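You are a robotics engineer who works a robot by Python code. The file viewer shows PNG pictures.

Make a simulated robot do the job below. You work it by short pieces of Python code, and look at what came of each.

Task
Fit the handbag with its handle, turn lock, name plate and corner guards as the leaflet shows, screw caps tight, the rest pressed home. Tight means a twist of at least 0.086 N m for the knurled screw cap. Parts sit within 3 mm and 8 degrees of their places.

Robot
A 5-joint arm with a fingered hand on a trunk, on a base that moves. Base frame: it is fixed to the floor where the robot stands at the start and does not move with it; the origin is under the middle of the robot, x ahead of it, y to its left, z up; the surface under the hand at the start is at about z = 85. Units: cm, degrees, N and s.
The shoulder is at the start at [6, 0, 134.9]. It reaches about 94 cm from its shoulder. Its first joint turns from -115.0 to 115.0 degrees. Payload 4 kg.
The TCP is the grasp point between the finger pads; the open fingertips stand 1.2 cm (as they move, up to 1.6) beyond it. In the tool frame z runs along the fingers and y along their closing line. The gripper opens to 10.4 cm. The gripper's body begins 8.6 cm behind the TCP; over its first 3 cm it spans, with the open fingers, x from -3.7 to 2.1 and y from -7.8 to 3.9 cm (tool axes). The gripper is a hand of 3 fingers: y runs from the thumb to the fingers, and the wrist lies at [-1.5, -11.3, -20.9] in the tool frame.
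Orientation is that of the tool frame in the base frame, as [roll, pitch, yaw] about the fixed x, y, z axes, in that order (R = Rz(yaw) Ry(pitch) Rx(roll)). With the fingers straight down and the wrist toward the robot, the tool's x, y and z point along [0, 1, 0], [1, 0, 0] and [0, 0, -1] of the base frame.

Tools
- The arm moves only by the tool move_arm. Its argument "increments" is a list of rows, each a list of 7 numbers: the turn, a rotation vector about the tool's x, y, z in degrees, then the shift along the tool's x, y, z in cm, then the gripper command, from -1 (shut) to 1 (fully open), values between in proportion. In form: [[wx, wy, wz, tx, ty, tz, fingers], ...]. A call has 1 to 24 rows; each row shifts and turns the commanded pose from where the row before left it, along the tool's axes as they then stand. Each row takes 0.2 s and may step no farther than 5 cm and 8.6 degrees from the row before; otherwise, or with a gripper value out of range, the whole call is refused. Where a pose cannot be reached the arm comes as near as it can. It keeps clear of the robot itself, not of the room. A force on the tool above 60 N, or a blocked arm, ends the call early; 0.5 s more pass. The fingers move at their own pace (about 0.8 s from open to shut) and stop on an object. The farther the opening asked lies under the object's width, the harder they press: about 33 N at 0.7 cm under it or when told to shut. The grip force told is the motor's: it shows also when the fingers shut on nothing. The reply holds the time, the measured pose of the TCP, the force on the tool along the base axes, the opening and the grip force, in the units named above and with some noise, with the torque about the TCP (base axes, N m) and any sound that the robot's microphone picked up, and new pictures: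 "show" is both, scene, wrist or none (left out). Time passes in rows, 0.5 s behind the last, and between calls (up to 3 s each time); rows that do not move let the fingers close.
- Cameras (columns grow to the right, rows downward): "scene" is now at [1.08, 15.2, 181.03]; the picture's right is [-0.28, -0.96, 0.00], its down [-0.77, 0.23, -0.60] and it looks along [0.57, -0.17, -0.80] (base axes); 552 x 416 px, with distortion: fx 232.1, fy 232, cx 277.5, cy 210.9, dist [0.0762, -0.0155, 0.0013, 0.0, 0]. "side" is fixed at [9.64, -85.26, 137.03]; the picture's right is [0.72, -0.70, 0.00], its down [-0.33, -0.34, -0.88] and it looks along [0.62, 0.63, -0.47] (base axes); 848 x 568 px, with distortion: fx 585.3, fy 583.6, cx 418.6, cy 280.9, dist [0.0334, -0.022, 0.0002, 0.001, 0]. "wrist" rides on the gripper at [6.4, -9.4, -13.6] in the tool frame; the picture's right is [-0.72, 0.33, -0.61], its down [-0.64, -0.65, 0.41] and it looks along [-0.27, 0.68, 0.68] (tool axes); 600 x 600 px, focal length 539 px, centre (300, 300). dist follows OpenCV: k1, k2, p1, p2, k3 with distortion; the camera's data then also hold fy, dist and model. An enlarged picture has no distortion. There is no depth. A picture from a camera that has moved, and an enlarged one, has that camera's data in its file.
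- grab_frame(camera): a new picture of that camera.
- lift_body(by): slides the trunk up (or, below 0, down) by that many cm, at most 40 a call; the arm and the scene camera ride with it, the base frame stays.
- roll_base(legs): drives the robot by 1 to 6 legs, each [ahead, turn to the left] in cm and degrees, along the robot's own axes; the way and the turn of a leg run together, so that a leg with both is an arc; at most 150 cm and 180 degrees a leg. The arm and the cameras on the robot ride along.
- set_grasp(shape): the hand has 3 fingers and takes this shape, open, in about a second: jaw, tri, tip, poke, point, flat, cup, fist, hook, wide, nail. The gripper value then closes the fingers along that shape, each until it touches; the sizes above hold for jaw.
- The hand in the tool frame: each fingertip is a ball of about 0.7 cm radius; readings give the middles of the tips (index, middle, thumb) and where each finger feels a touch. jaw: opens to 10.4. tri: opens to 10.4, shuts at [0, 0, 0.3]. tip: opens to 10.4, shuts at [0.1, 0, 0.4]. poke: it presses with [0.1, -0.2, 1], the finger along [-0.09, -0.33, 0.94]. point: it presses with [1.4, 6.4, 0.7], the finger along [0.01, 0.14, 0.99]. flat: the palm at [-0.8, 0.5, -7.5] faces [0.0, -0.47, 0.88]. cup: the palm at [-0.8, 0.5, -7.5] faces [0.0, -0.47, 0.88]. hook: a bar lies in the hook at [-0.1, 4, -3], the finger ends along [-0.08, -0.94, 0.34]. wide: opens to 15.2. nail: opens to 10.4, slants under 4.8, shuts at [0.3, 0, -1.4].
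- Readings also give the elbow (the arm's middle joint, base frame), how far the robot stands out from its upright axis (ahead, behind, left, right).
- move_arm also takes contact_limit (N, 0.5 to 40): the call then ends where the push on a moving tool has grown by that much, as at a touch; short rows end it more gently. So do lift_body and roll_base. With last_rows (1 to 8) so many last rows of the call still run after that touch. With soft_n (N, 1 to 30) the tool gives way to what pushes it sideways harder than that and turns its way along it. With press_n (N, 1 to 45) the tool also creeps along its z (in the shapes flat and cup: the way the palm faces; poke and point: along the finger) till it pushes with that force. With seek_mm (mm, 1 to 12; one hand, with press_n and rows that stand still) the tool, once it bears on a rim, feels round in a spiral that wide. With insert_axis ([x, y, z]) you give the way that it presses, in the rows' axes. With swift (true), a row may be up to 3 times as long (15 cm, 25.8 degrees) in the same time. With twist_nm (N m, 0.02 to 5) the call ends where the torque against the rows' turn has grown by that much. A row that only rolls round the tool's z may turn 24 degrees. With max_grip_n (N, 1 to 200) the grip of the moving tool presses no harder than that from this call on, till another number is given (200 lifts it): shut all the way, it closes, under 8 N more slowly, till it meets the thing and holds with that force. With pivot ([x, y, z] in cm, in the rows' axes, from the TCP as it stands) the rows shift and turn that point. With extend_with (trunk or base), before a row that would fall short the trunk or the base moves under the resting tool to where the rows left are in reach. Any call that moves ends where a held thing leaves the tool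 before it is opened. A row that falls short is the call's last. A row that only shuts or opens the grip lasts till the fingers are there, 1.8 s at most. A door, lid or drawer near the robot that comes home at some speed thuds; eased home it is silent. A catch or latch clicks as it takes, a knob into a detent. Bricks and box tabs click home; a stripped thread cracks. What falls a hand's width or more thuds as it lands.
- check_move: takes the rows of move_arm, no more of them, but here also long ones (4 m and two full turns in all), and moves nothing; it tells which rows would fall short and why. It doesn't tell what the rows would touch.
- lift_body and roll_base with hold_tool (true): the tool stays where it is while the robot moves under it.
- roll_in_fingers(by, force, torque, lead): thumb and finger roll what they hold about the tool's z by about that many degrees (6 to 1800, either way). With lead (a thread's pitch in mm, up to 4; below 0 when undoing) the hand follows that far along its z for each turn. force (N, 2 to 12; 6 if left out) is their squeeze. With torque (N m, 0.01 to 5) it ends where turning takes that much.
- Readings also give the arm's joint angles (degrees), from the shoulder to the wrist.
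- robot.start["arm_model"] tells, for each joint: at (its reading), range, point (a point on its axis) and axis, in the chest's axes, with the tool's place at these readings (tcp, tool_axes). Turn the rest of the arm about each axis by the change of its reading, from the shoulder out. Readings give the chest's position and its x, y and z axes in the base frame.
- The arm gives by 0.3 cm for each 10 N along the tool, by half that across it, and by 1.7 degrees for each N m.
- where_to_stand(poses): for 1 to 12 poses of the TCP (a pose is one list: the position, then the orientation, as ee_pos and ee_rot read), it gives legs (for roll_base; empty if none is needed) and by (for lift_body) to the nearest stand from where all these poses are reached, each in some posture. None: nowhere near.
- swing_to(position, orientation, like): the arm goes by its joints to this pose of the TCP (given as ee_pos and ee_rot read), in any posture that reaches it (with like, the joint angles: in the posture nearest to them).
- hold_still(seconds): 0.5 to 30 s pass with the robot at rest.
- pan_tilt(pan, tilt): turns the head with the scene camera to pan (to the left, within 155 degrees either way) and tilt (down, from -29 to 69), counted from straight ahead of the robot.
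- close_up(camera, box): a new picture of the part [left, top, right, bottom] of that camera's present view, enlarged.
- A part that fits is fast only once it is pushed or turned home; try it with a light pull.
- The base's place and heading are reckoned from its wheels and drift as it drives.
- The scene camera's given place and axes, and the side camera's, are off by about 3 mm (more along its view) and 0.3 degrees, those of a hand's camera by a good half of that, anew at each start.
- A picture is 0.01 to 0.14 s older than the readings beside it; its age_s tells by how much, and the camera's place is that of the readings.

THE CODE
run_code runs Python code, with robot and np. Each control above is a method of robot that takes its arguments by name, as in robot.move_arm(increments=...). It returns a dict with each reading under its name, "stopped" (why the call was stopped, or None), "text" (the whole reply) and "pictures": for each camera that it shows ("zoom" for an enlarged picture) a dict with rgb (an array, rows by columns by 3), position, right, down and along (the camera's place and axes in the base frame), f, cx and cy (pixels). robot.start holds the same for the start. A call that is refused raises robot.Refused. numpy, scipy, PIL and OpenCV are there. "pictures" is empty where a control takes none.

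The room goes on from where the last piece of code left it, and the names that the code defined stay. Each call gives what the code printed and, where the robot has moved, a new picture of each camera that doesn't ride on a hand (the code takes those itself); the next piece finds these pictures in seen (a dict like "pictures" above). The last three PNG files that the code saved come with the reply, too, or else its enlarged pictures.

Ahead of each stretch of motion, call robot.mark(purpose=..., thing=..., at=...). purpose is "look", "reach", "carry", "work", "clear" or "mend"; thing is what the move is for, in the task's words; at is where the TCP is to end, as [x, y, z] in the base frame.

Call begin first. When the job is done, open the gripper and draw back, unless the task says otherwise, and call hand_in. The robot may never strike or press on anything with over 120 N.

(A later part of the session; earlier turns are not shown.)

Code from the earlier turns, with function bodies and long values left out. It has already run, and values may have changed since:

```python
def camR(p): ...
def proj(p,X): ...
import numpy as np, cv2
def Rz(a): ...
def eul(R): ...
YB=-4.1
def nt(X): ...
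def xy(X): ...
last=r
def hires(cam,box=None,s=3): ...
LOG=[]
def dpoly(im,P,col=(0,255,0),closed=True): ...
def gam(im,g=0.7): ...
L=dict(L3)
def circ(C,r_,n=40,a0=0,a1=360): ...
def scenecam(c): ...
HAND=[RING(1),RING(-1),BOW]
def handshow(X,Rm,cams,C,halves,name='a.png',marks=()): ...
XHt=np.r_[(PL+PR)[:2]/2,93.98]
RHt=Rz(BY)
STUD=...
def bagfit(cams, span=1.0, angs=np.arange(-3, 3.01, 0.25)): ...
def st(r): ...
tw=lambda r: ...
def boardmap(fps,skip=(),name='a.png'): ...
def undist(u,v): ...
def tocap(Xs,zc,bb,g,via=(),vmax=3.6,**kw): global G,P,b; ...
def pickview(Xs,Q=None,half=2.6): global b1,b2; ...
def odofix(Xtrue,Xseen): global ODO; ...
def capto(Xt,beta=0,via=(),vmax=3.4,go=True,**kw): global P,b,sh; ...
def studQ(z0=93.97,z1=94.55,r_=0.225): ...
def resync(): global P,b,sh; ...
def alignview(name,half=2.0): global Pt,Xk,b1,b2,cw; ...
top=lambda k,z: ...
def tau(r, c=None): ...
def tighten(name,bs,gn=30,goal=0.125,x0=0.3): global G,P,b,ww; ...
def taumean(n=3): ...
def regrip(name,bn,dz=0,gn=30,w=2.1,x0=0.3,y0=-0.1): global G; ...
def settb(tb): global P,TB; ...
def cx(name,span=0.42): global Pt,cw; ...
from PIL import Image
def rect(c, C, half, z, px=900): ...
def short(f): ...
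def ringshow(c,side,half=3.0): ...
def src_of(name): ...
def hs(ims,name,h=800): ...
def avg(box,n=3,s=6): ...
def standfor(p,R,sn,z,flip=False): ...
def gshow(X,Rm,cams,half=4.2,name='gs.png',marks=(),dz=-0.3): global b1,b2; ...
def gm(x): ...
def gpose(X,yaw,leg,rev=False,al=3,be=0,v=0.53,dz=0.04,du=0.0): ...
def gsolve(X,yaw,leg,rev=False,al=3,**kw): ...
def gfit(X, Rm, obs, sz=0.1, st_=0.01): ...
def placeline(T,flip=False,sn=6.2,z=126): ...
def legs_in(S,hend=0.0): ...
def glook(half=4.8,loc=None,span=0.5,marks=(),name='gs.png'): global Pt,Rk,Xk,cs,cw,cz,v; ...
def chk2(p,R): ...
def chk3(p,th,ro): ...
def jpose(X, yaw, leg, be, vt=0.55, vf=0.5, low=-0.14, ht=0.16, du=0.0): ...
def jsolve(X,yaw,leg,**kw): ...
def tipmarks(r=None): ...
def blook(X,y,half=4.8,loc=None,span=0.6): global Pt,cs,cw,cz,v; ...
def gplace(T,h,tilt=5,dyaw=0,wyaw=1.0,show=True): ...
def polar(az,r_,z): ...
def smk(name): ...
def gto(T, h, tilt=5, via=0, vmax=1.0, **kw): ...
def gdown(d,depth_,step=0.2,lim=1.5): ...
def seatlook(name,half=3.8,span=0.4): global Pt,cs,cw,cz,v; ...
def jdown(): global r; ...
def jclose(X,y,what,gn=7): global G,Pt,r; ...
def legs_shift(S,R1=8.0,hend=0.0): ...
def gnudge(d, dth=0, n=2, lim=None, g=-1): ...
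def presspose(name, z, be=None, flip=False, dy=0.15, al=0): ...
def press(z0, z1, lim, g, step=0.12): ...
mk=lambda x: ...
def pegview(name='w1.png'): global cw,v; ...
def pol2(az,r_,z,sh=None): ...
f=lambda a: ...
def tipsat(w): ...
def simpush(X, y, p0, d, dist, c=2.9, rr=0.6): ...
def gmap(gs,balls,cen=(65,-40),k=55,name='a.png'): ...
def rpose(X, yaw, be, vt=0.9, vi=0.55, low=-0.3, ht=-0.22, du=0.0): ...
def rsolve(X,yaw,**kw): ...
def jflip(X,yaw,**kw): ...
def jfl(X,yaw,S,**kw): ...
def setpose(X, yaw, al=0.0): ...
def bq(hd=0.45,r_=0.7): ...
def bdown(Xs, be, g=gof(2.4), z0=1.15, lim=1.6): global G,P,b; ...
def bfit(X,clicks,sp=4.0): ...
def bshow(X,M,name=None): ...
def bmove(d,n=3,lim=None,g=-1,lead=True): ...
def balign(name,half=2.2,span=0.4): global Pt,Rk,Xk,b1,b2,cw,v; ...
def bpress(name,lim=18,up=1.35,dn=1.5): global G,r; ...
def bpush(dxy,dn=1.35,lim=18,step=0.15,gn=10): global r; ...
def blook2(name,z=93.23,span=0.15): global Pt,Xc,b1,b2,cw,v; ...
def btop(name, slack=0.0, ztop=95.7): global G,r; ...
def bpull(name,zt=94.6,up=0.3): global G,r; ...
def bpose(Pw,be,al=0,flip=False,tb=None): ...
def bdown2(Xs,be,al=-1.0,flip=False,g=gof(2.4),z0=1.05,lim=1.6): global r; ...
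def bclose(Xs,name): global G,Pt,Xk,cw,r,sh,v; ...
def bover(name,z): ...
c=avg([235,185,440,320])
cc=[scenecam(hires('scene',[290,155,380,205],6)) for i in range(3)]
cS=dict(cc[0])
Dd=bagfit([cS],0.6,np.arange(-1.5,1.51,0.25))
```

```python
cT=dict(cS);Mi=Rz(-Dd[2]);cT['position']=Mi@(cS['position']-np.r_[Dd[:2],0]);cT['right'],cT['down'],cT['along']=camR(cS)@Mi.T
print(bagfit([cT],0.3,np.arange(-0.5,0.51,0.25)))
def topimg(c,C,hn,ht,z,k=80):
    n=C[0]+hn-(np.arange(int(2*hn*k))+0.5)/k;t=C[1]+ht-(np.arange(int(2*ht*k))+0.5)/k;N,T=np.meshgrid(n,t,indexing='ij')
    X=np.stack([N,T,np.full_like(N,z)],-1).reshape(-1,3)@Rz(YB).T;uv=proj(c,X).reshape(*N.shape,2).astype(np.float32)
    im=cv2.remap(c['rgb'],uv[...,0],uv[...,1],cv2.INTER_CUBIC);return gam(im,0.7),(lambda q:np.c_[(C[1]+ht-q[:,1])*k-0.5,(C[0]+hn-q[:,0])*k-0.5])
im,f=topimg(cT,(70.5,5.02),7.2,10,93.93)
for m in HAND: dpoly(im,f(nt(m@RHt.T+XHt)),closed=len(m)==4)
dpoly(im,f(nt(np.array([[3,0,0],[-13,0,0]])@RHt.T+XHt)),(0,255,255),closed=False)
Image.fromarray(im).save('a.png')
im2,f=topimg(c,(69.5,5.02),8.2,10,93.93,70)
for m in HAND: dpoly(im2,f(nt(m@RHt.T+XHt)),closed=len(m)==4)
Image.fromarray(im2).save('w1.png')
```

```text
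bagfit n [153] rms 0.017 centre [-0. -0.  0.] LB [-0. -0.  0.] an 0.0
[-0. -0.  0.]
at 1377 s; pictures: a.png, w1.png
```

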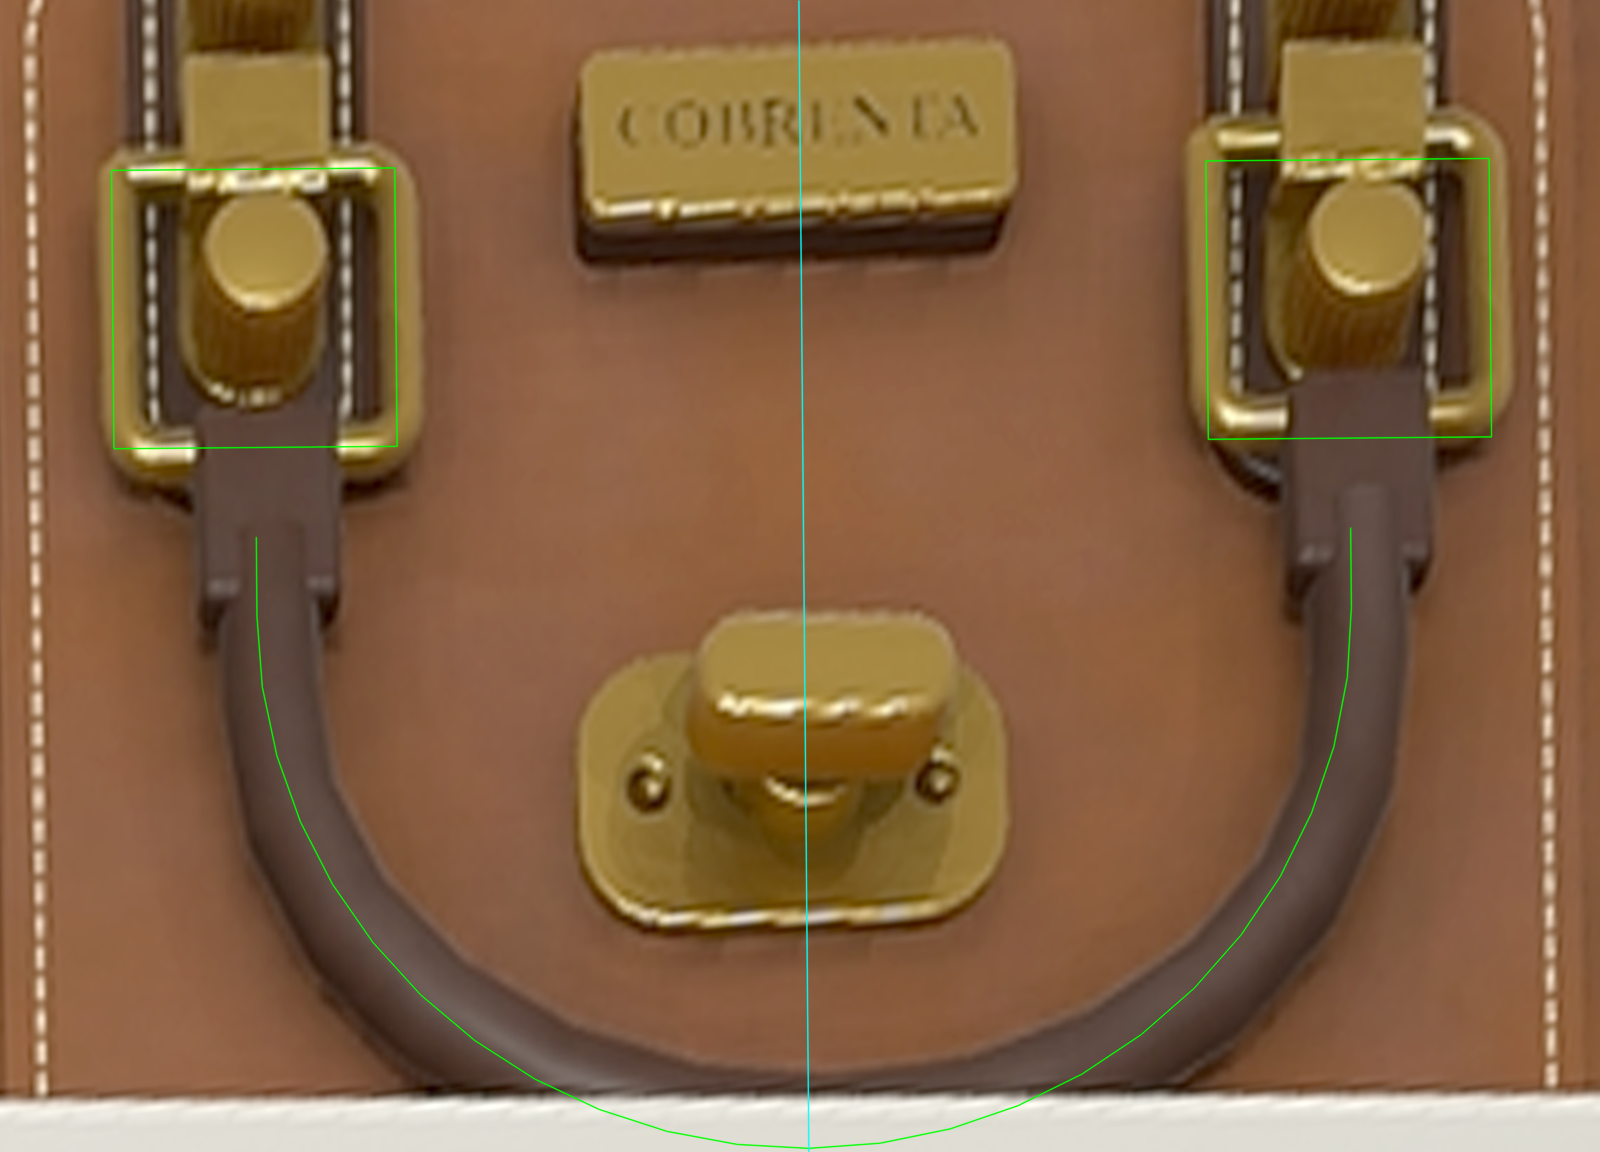

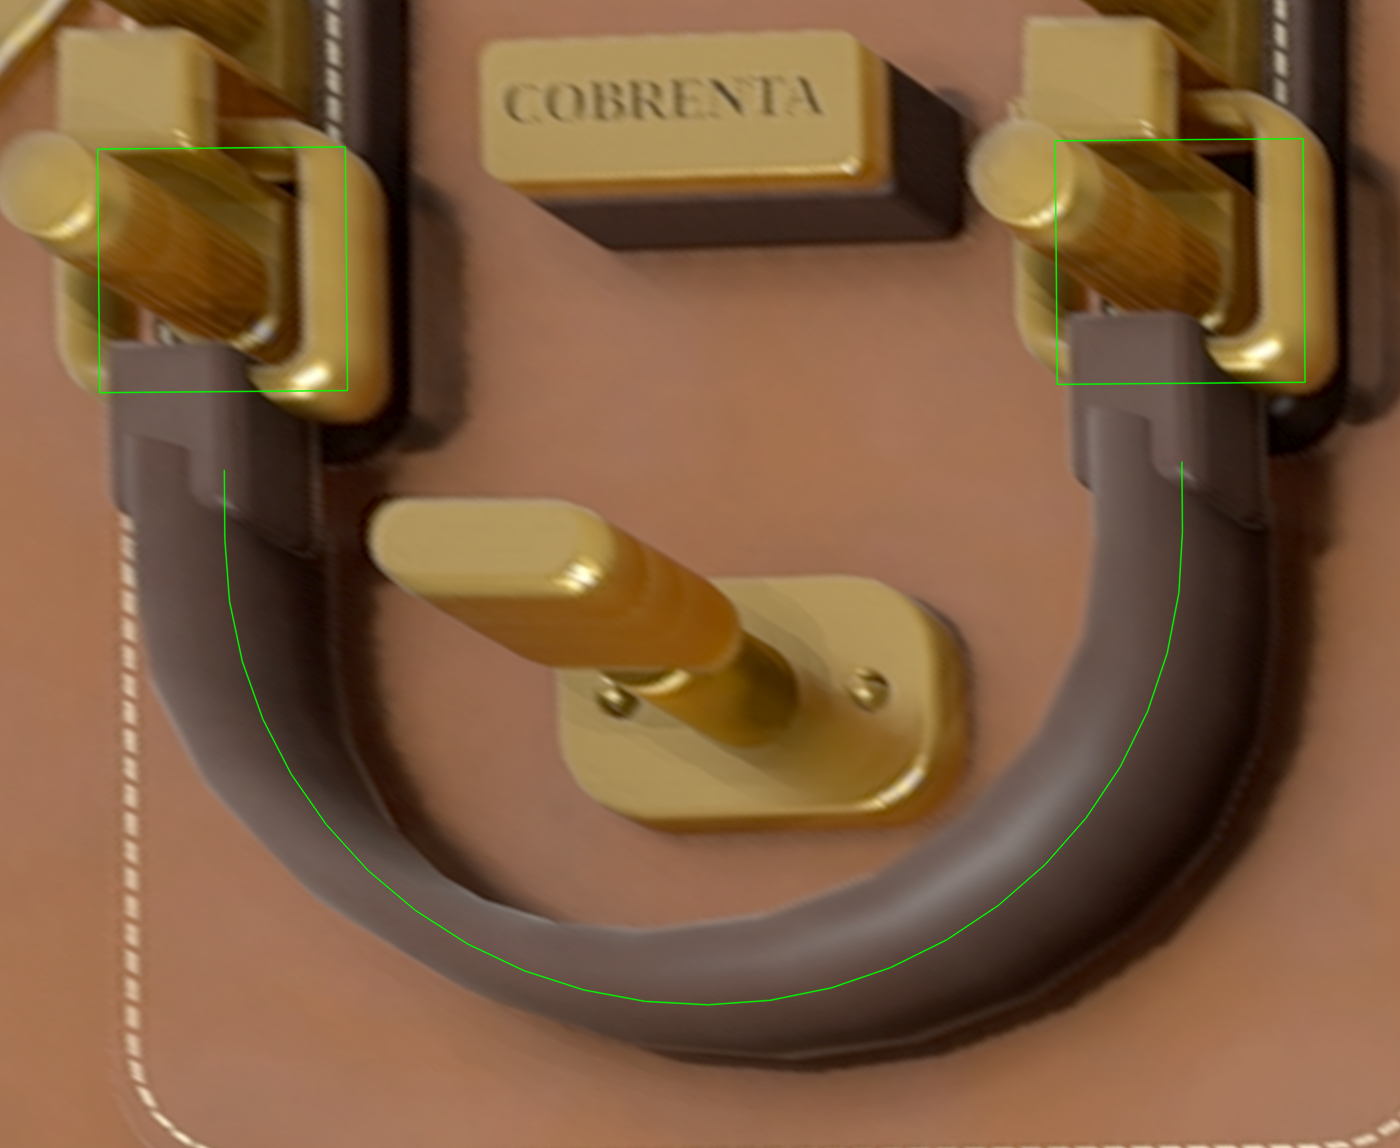

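```python
from PIL import Image
a = robot.grab_frame(camera="side")
b = robot.grab_frame(camera="scene")
Image.fromarray(a["pictures"]["side"]["rgb"]).save("final_side.png")
Image.fromarray(b["pictures"]["scene"]["rgb"]).resize((1104,832)).save("final_scene.png")
print(a["text"][:800])
```

```text
taken
at 1380 s; pictures: final_side.png, final_scene.png
```

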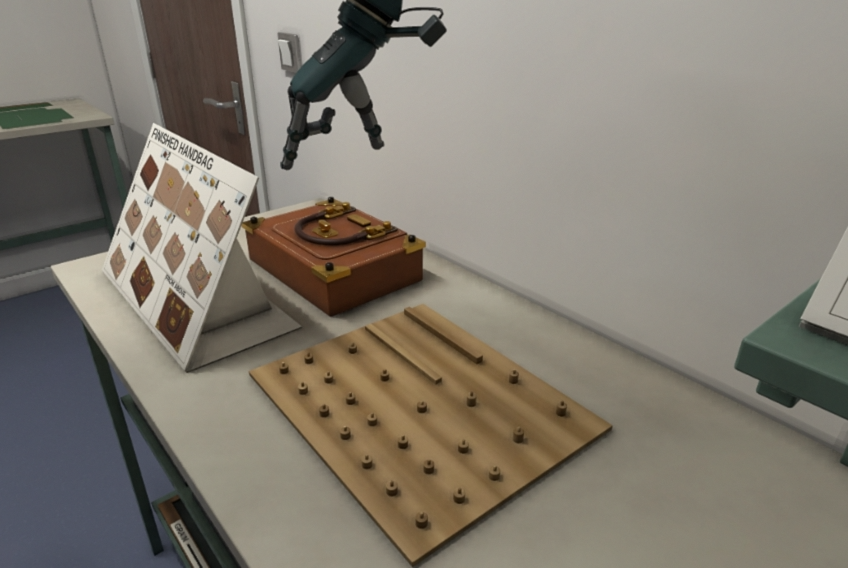

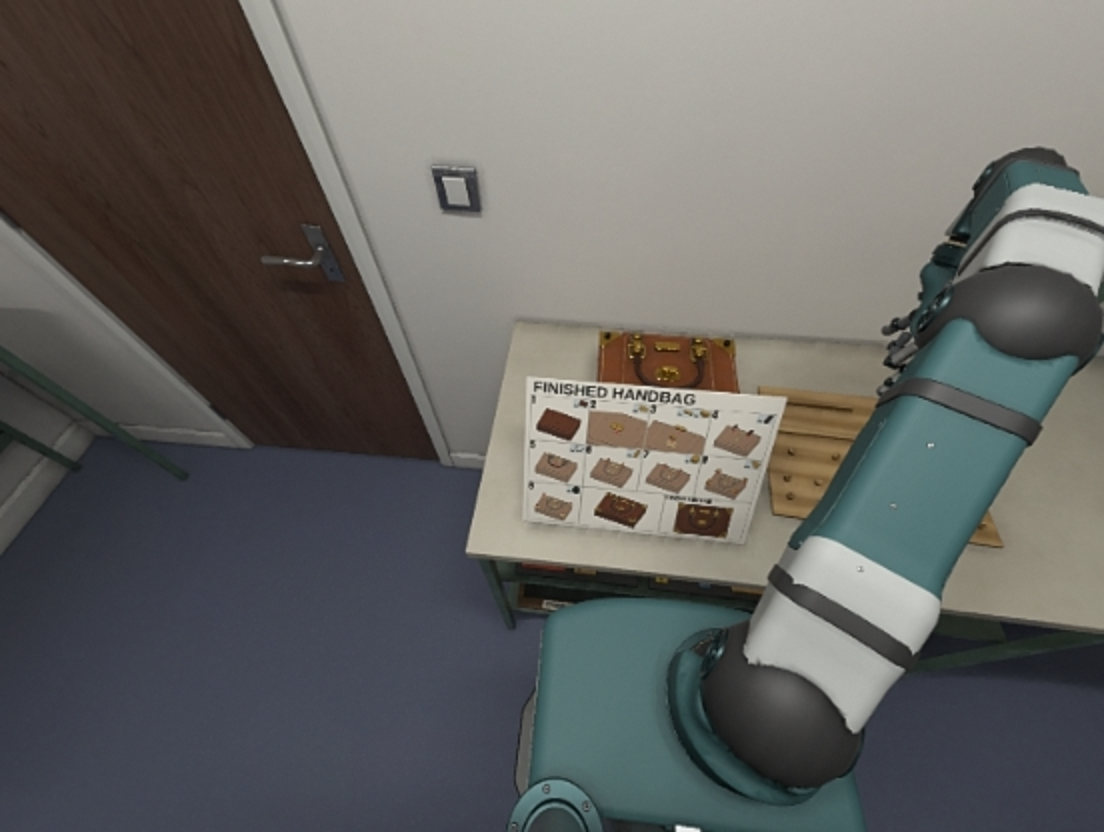

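Request:
hand_in()

```text
Handed in.
```

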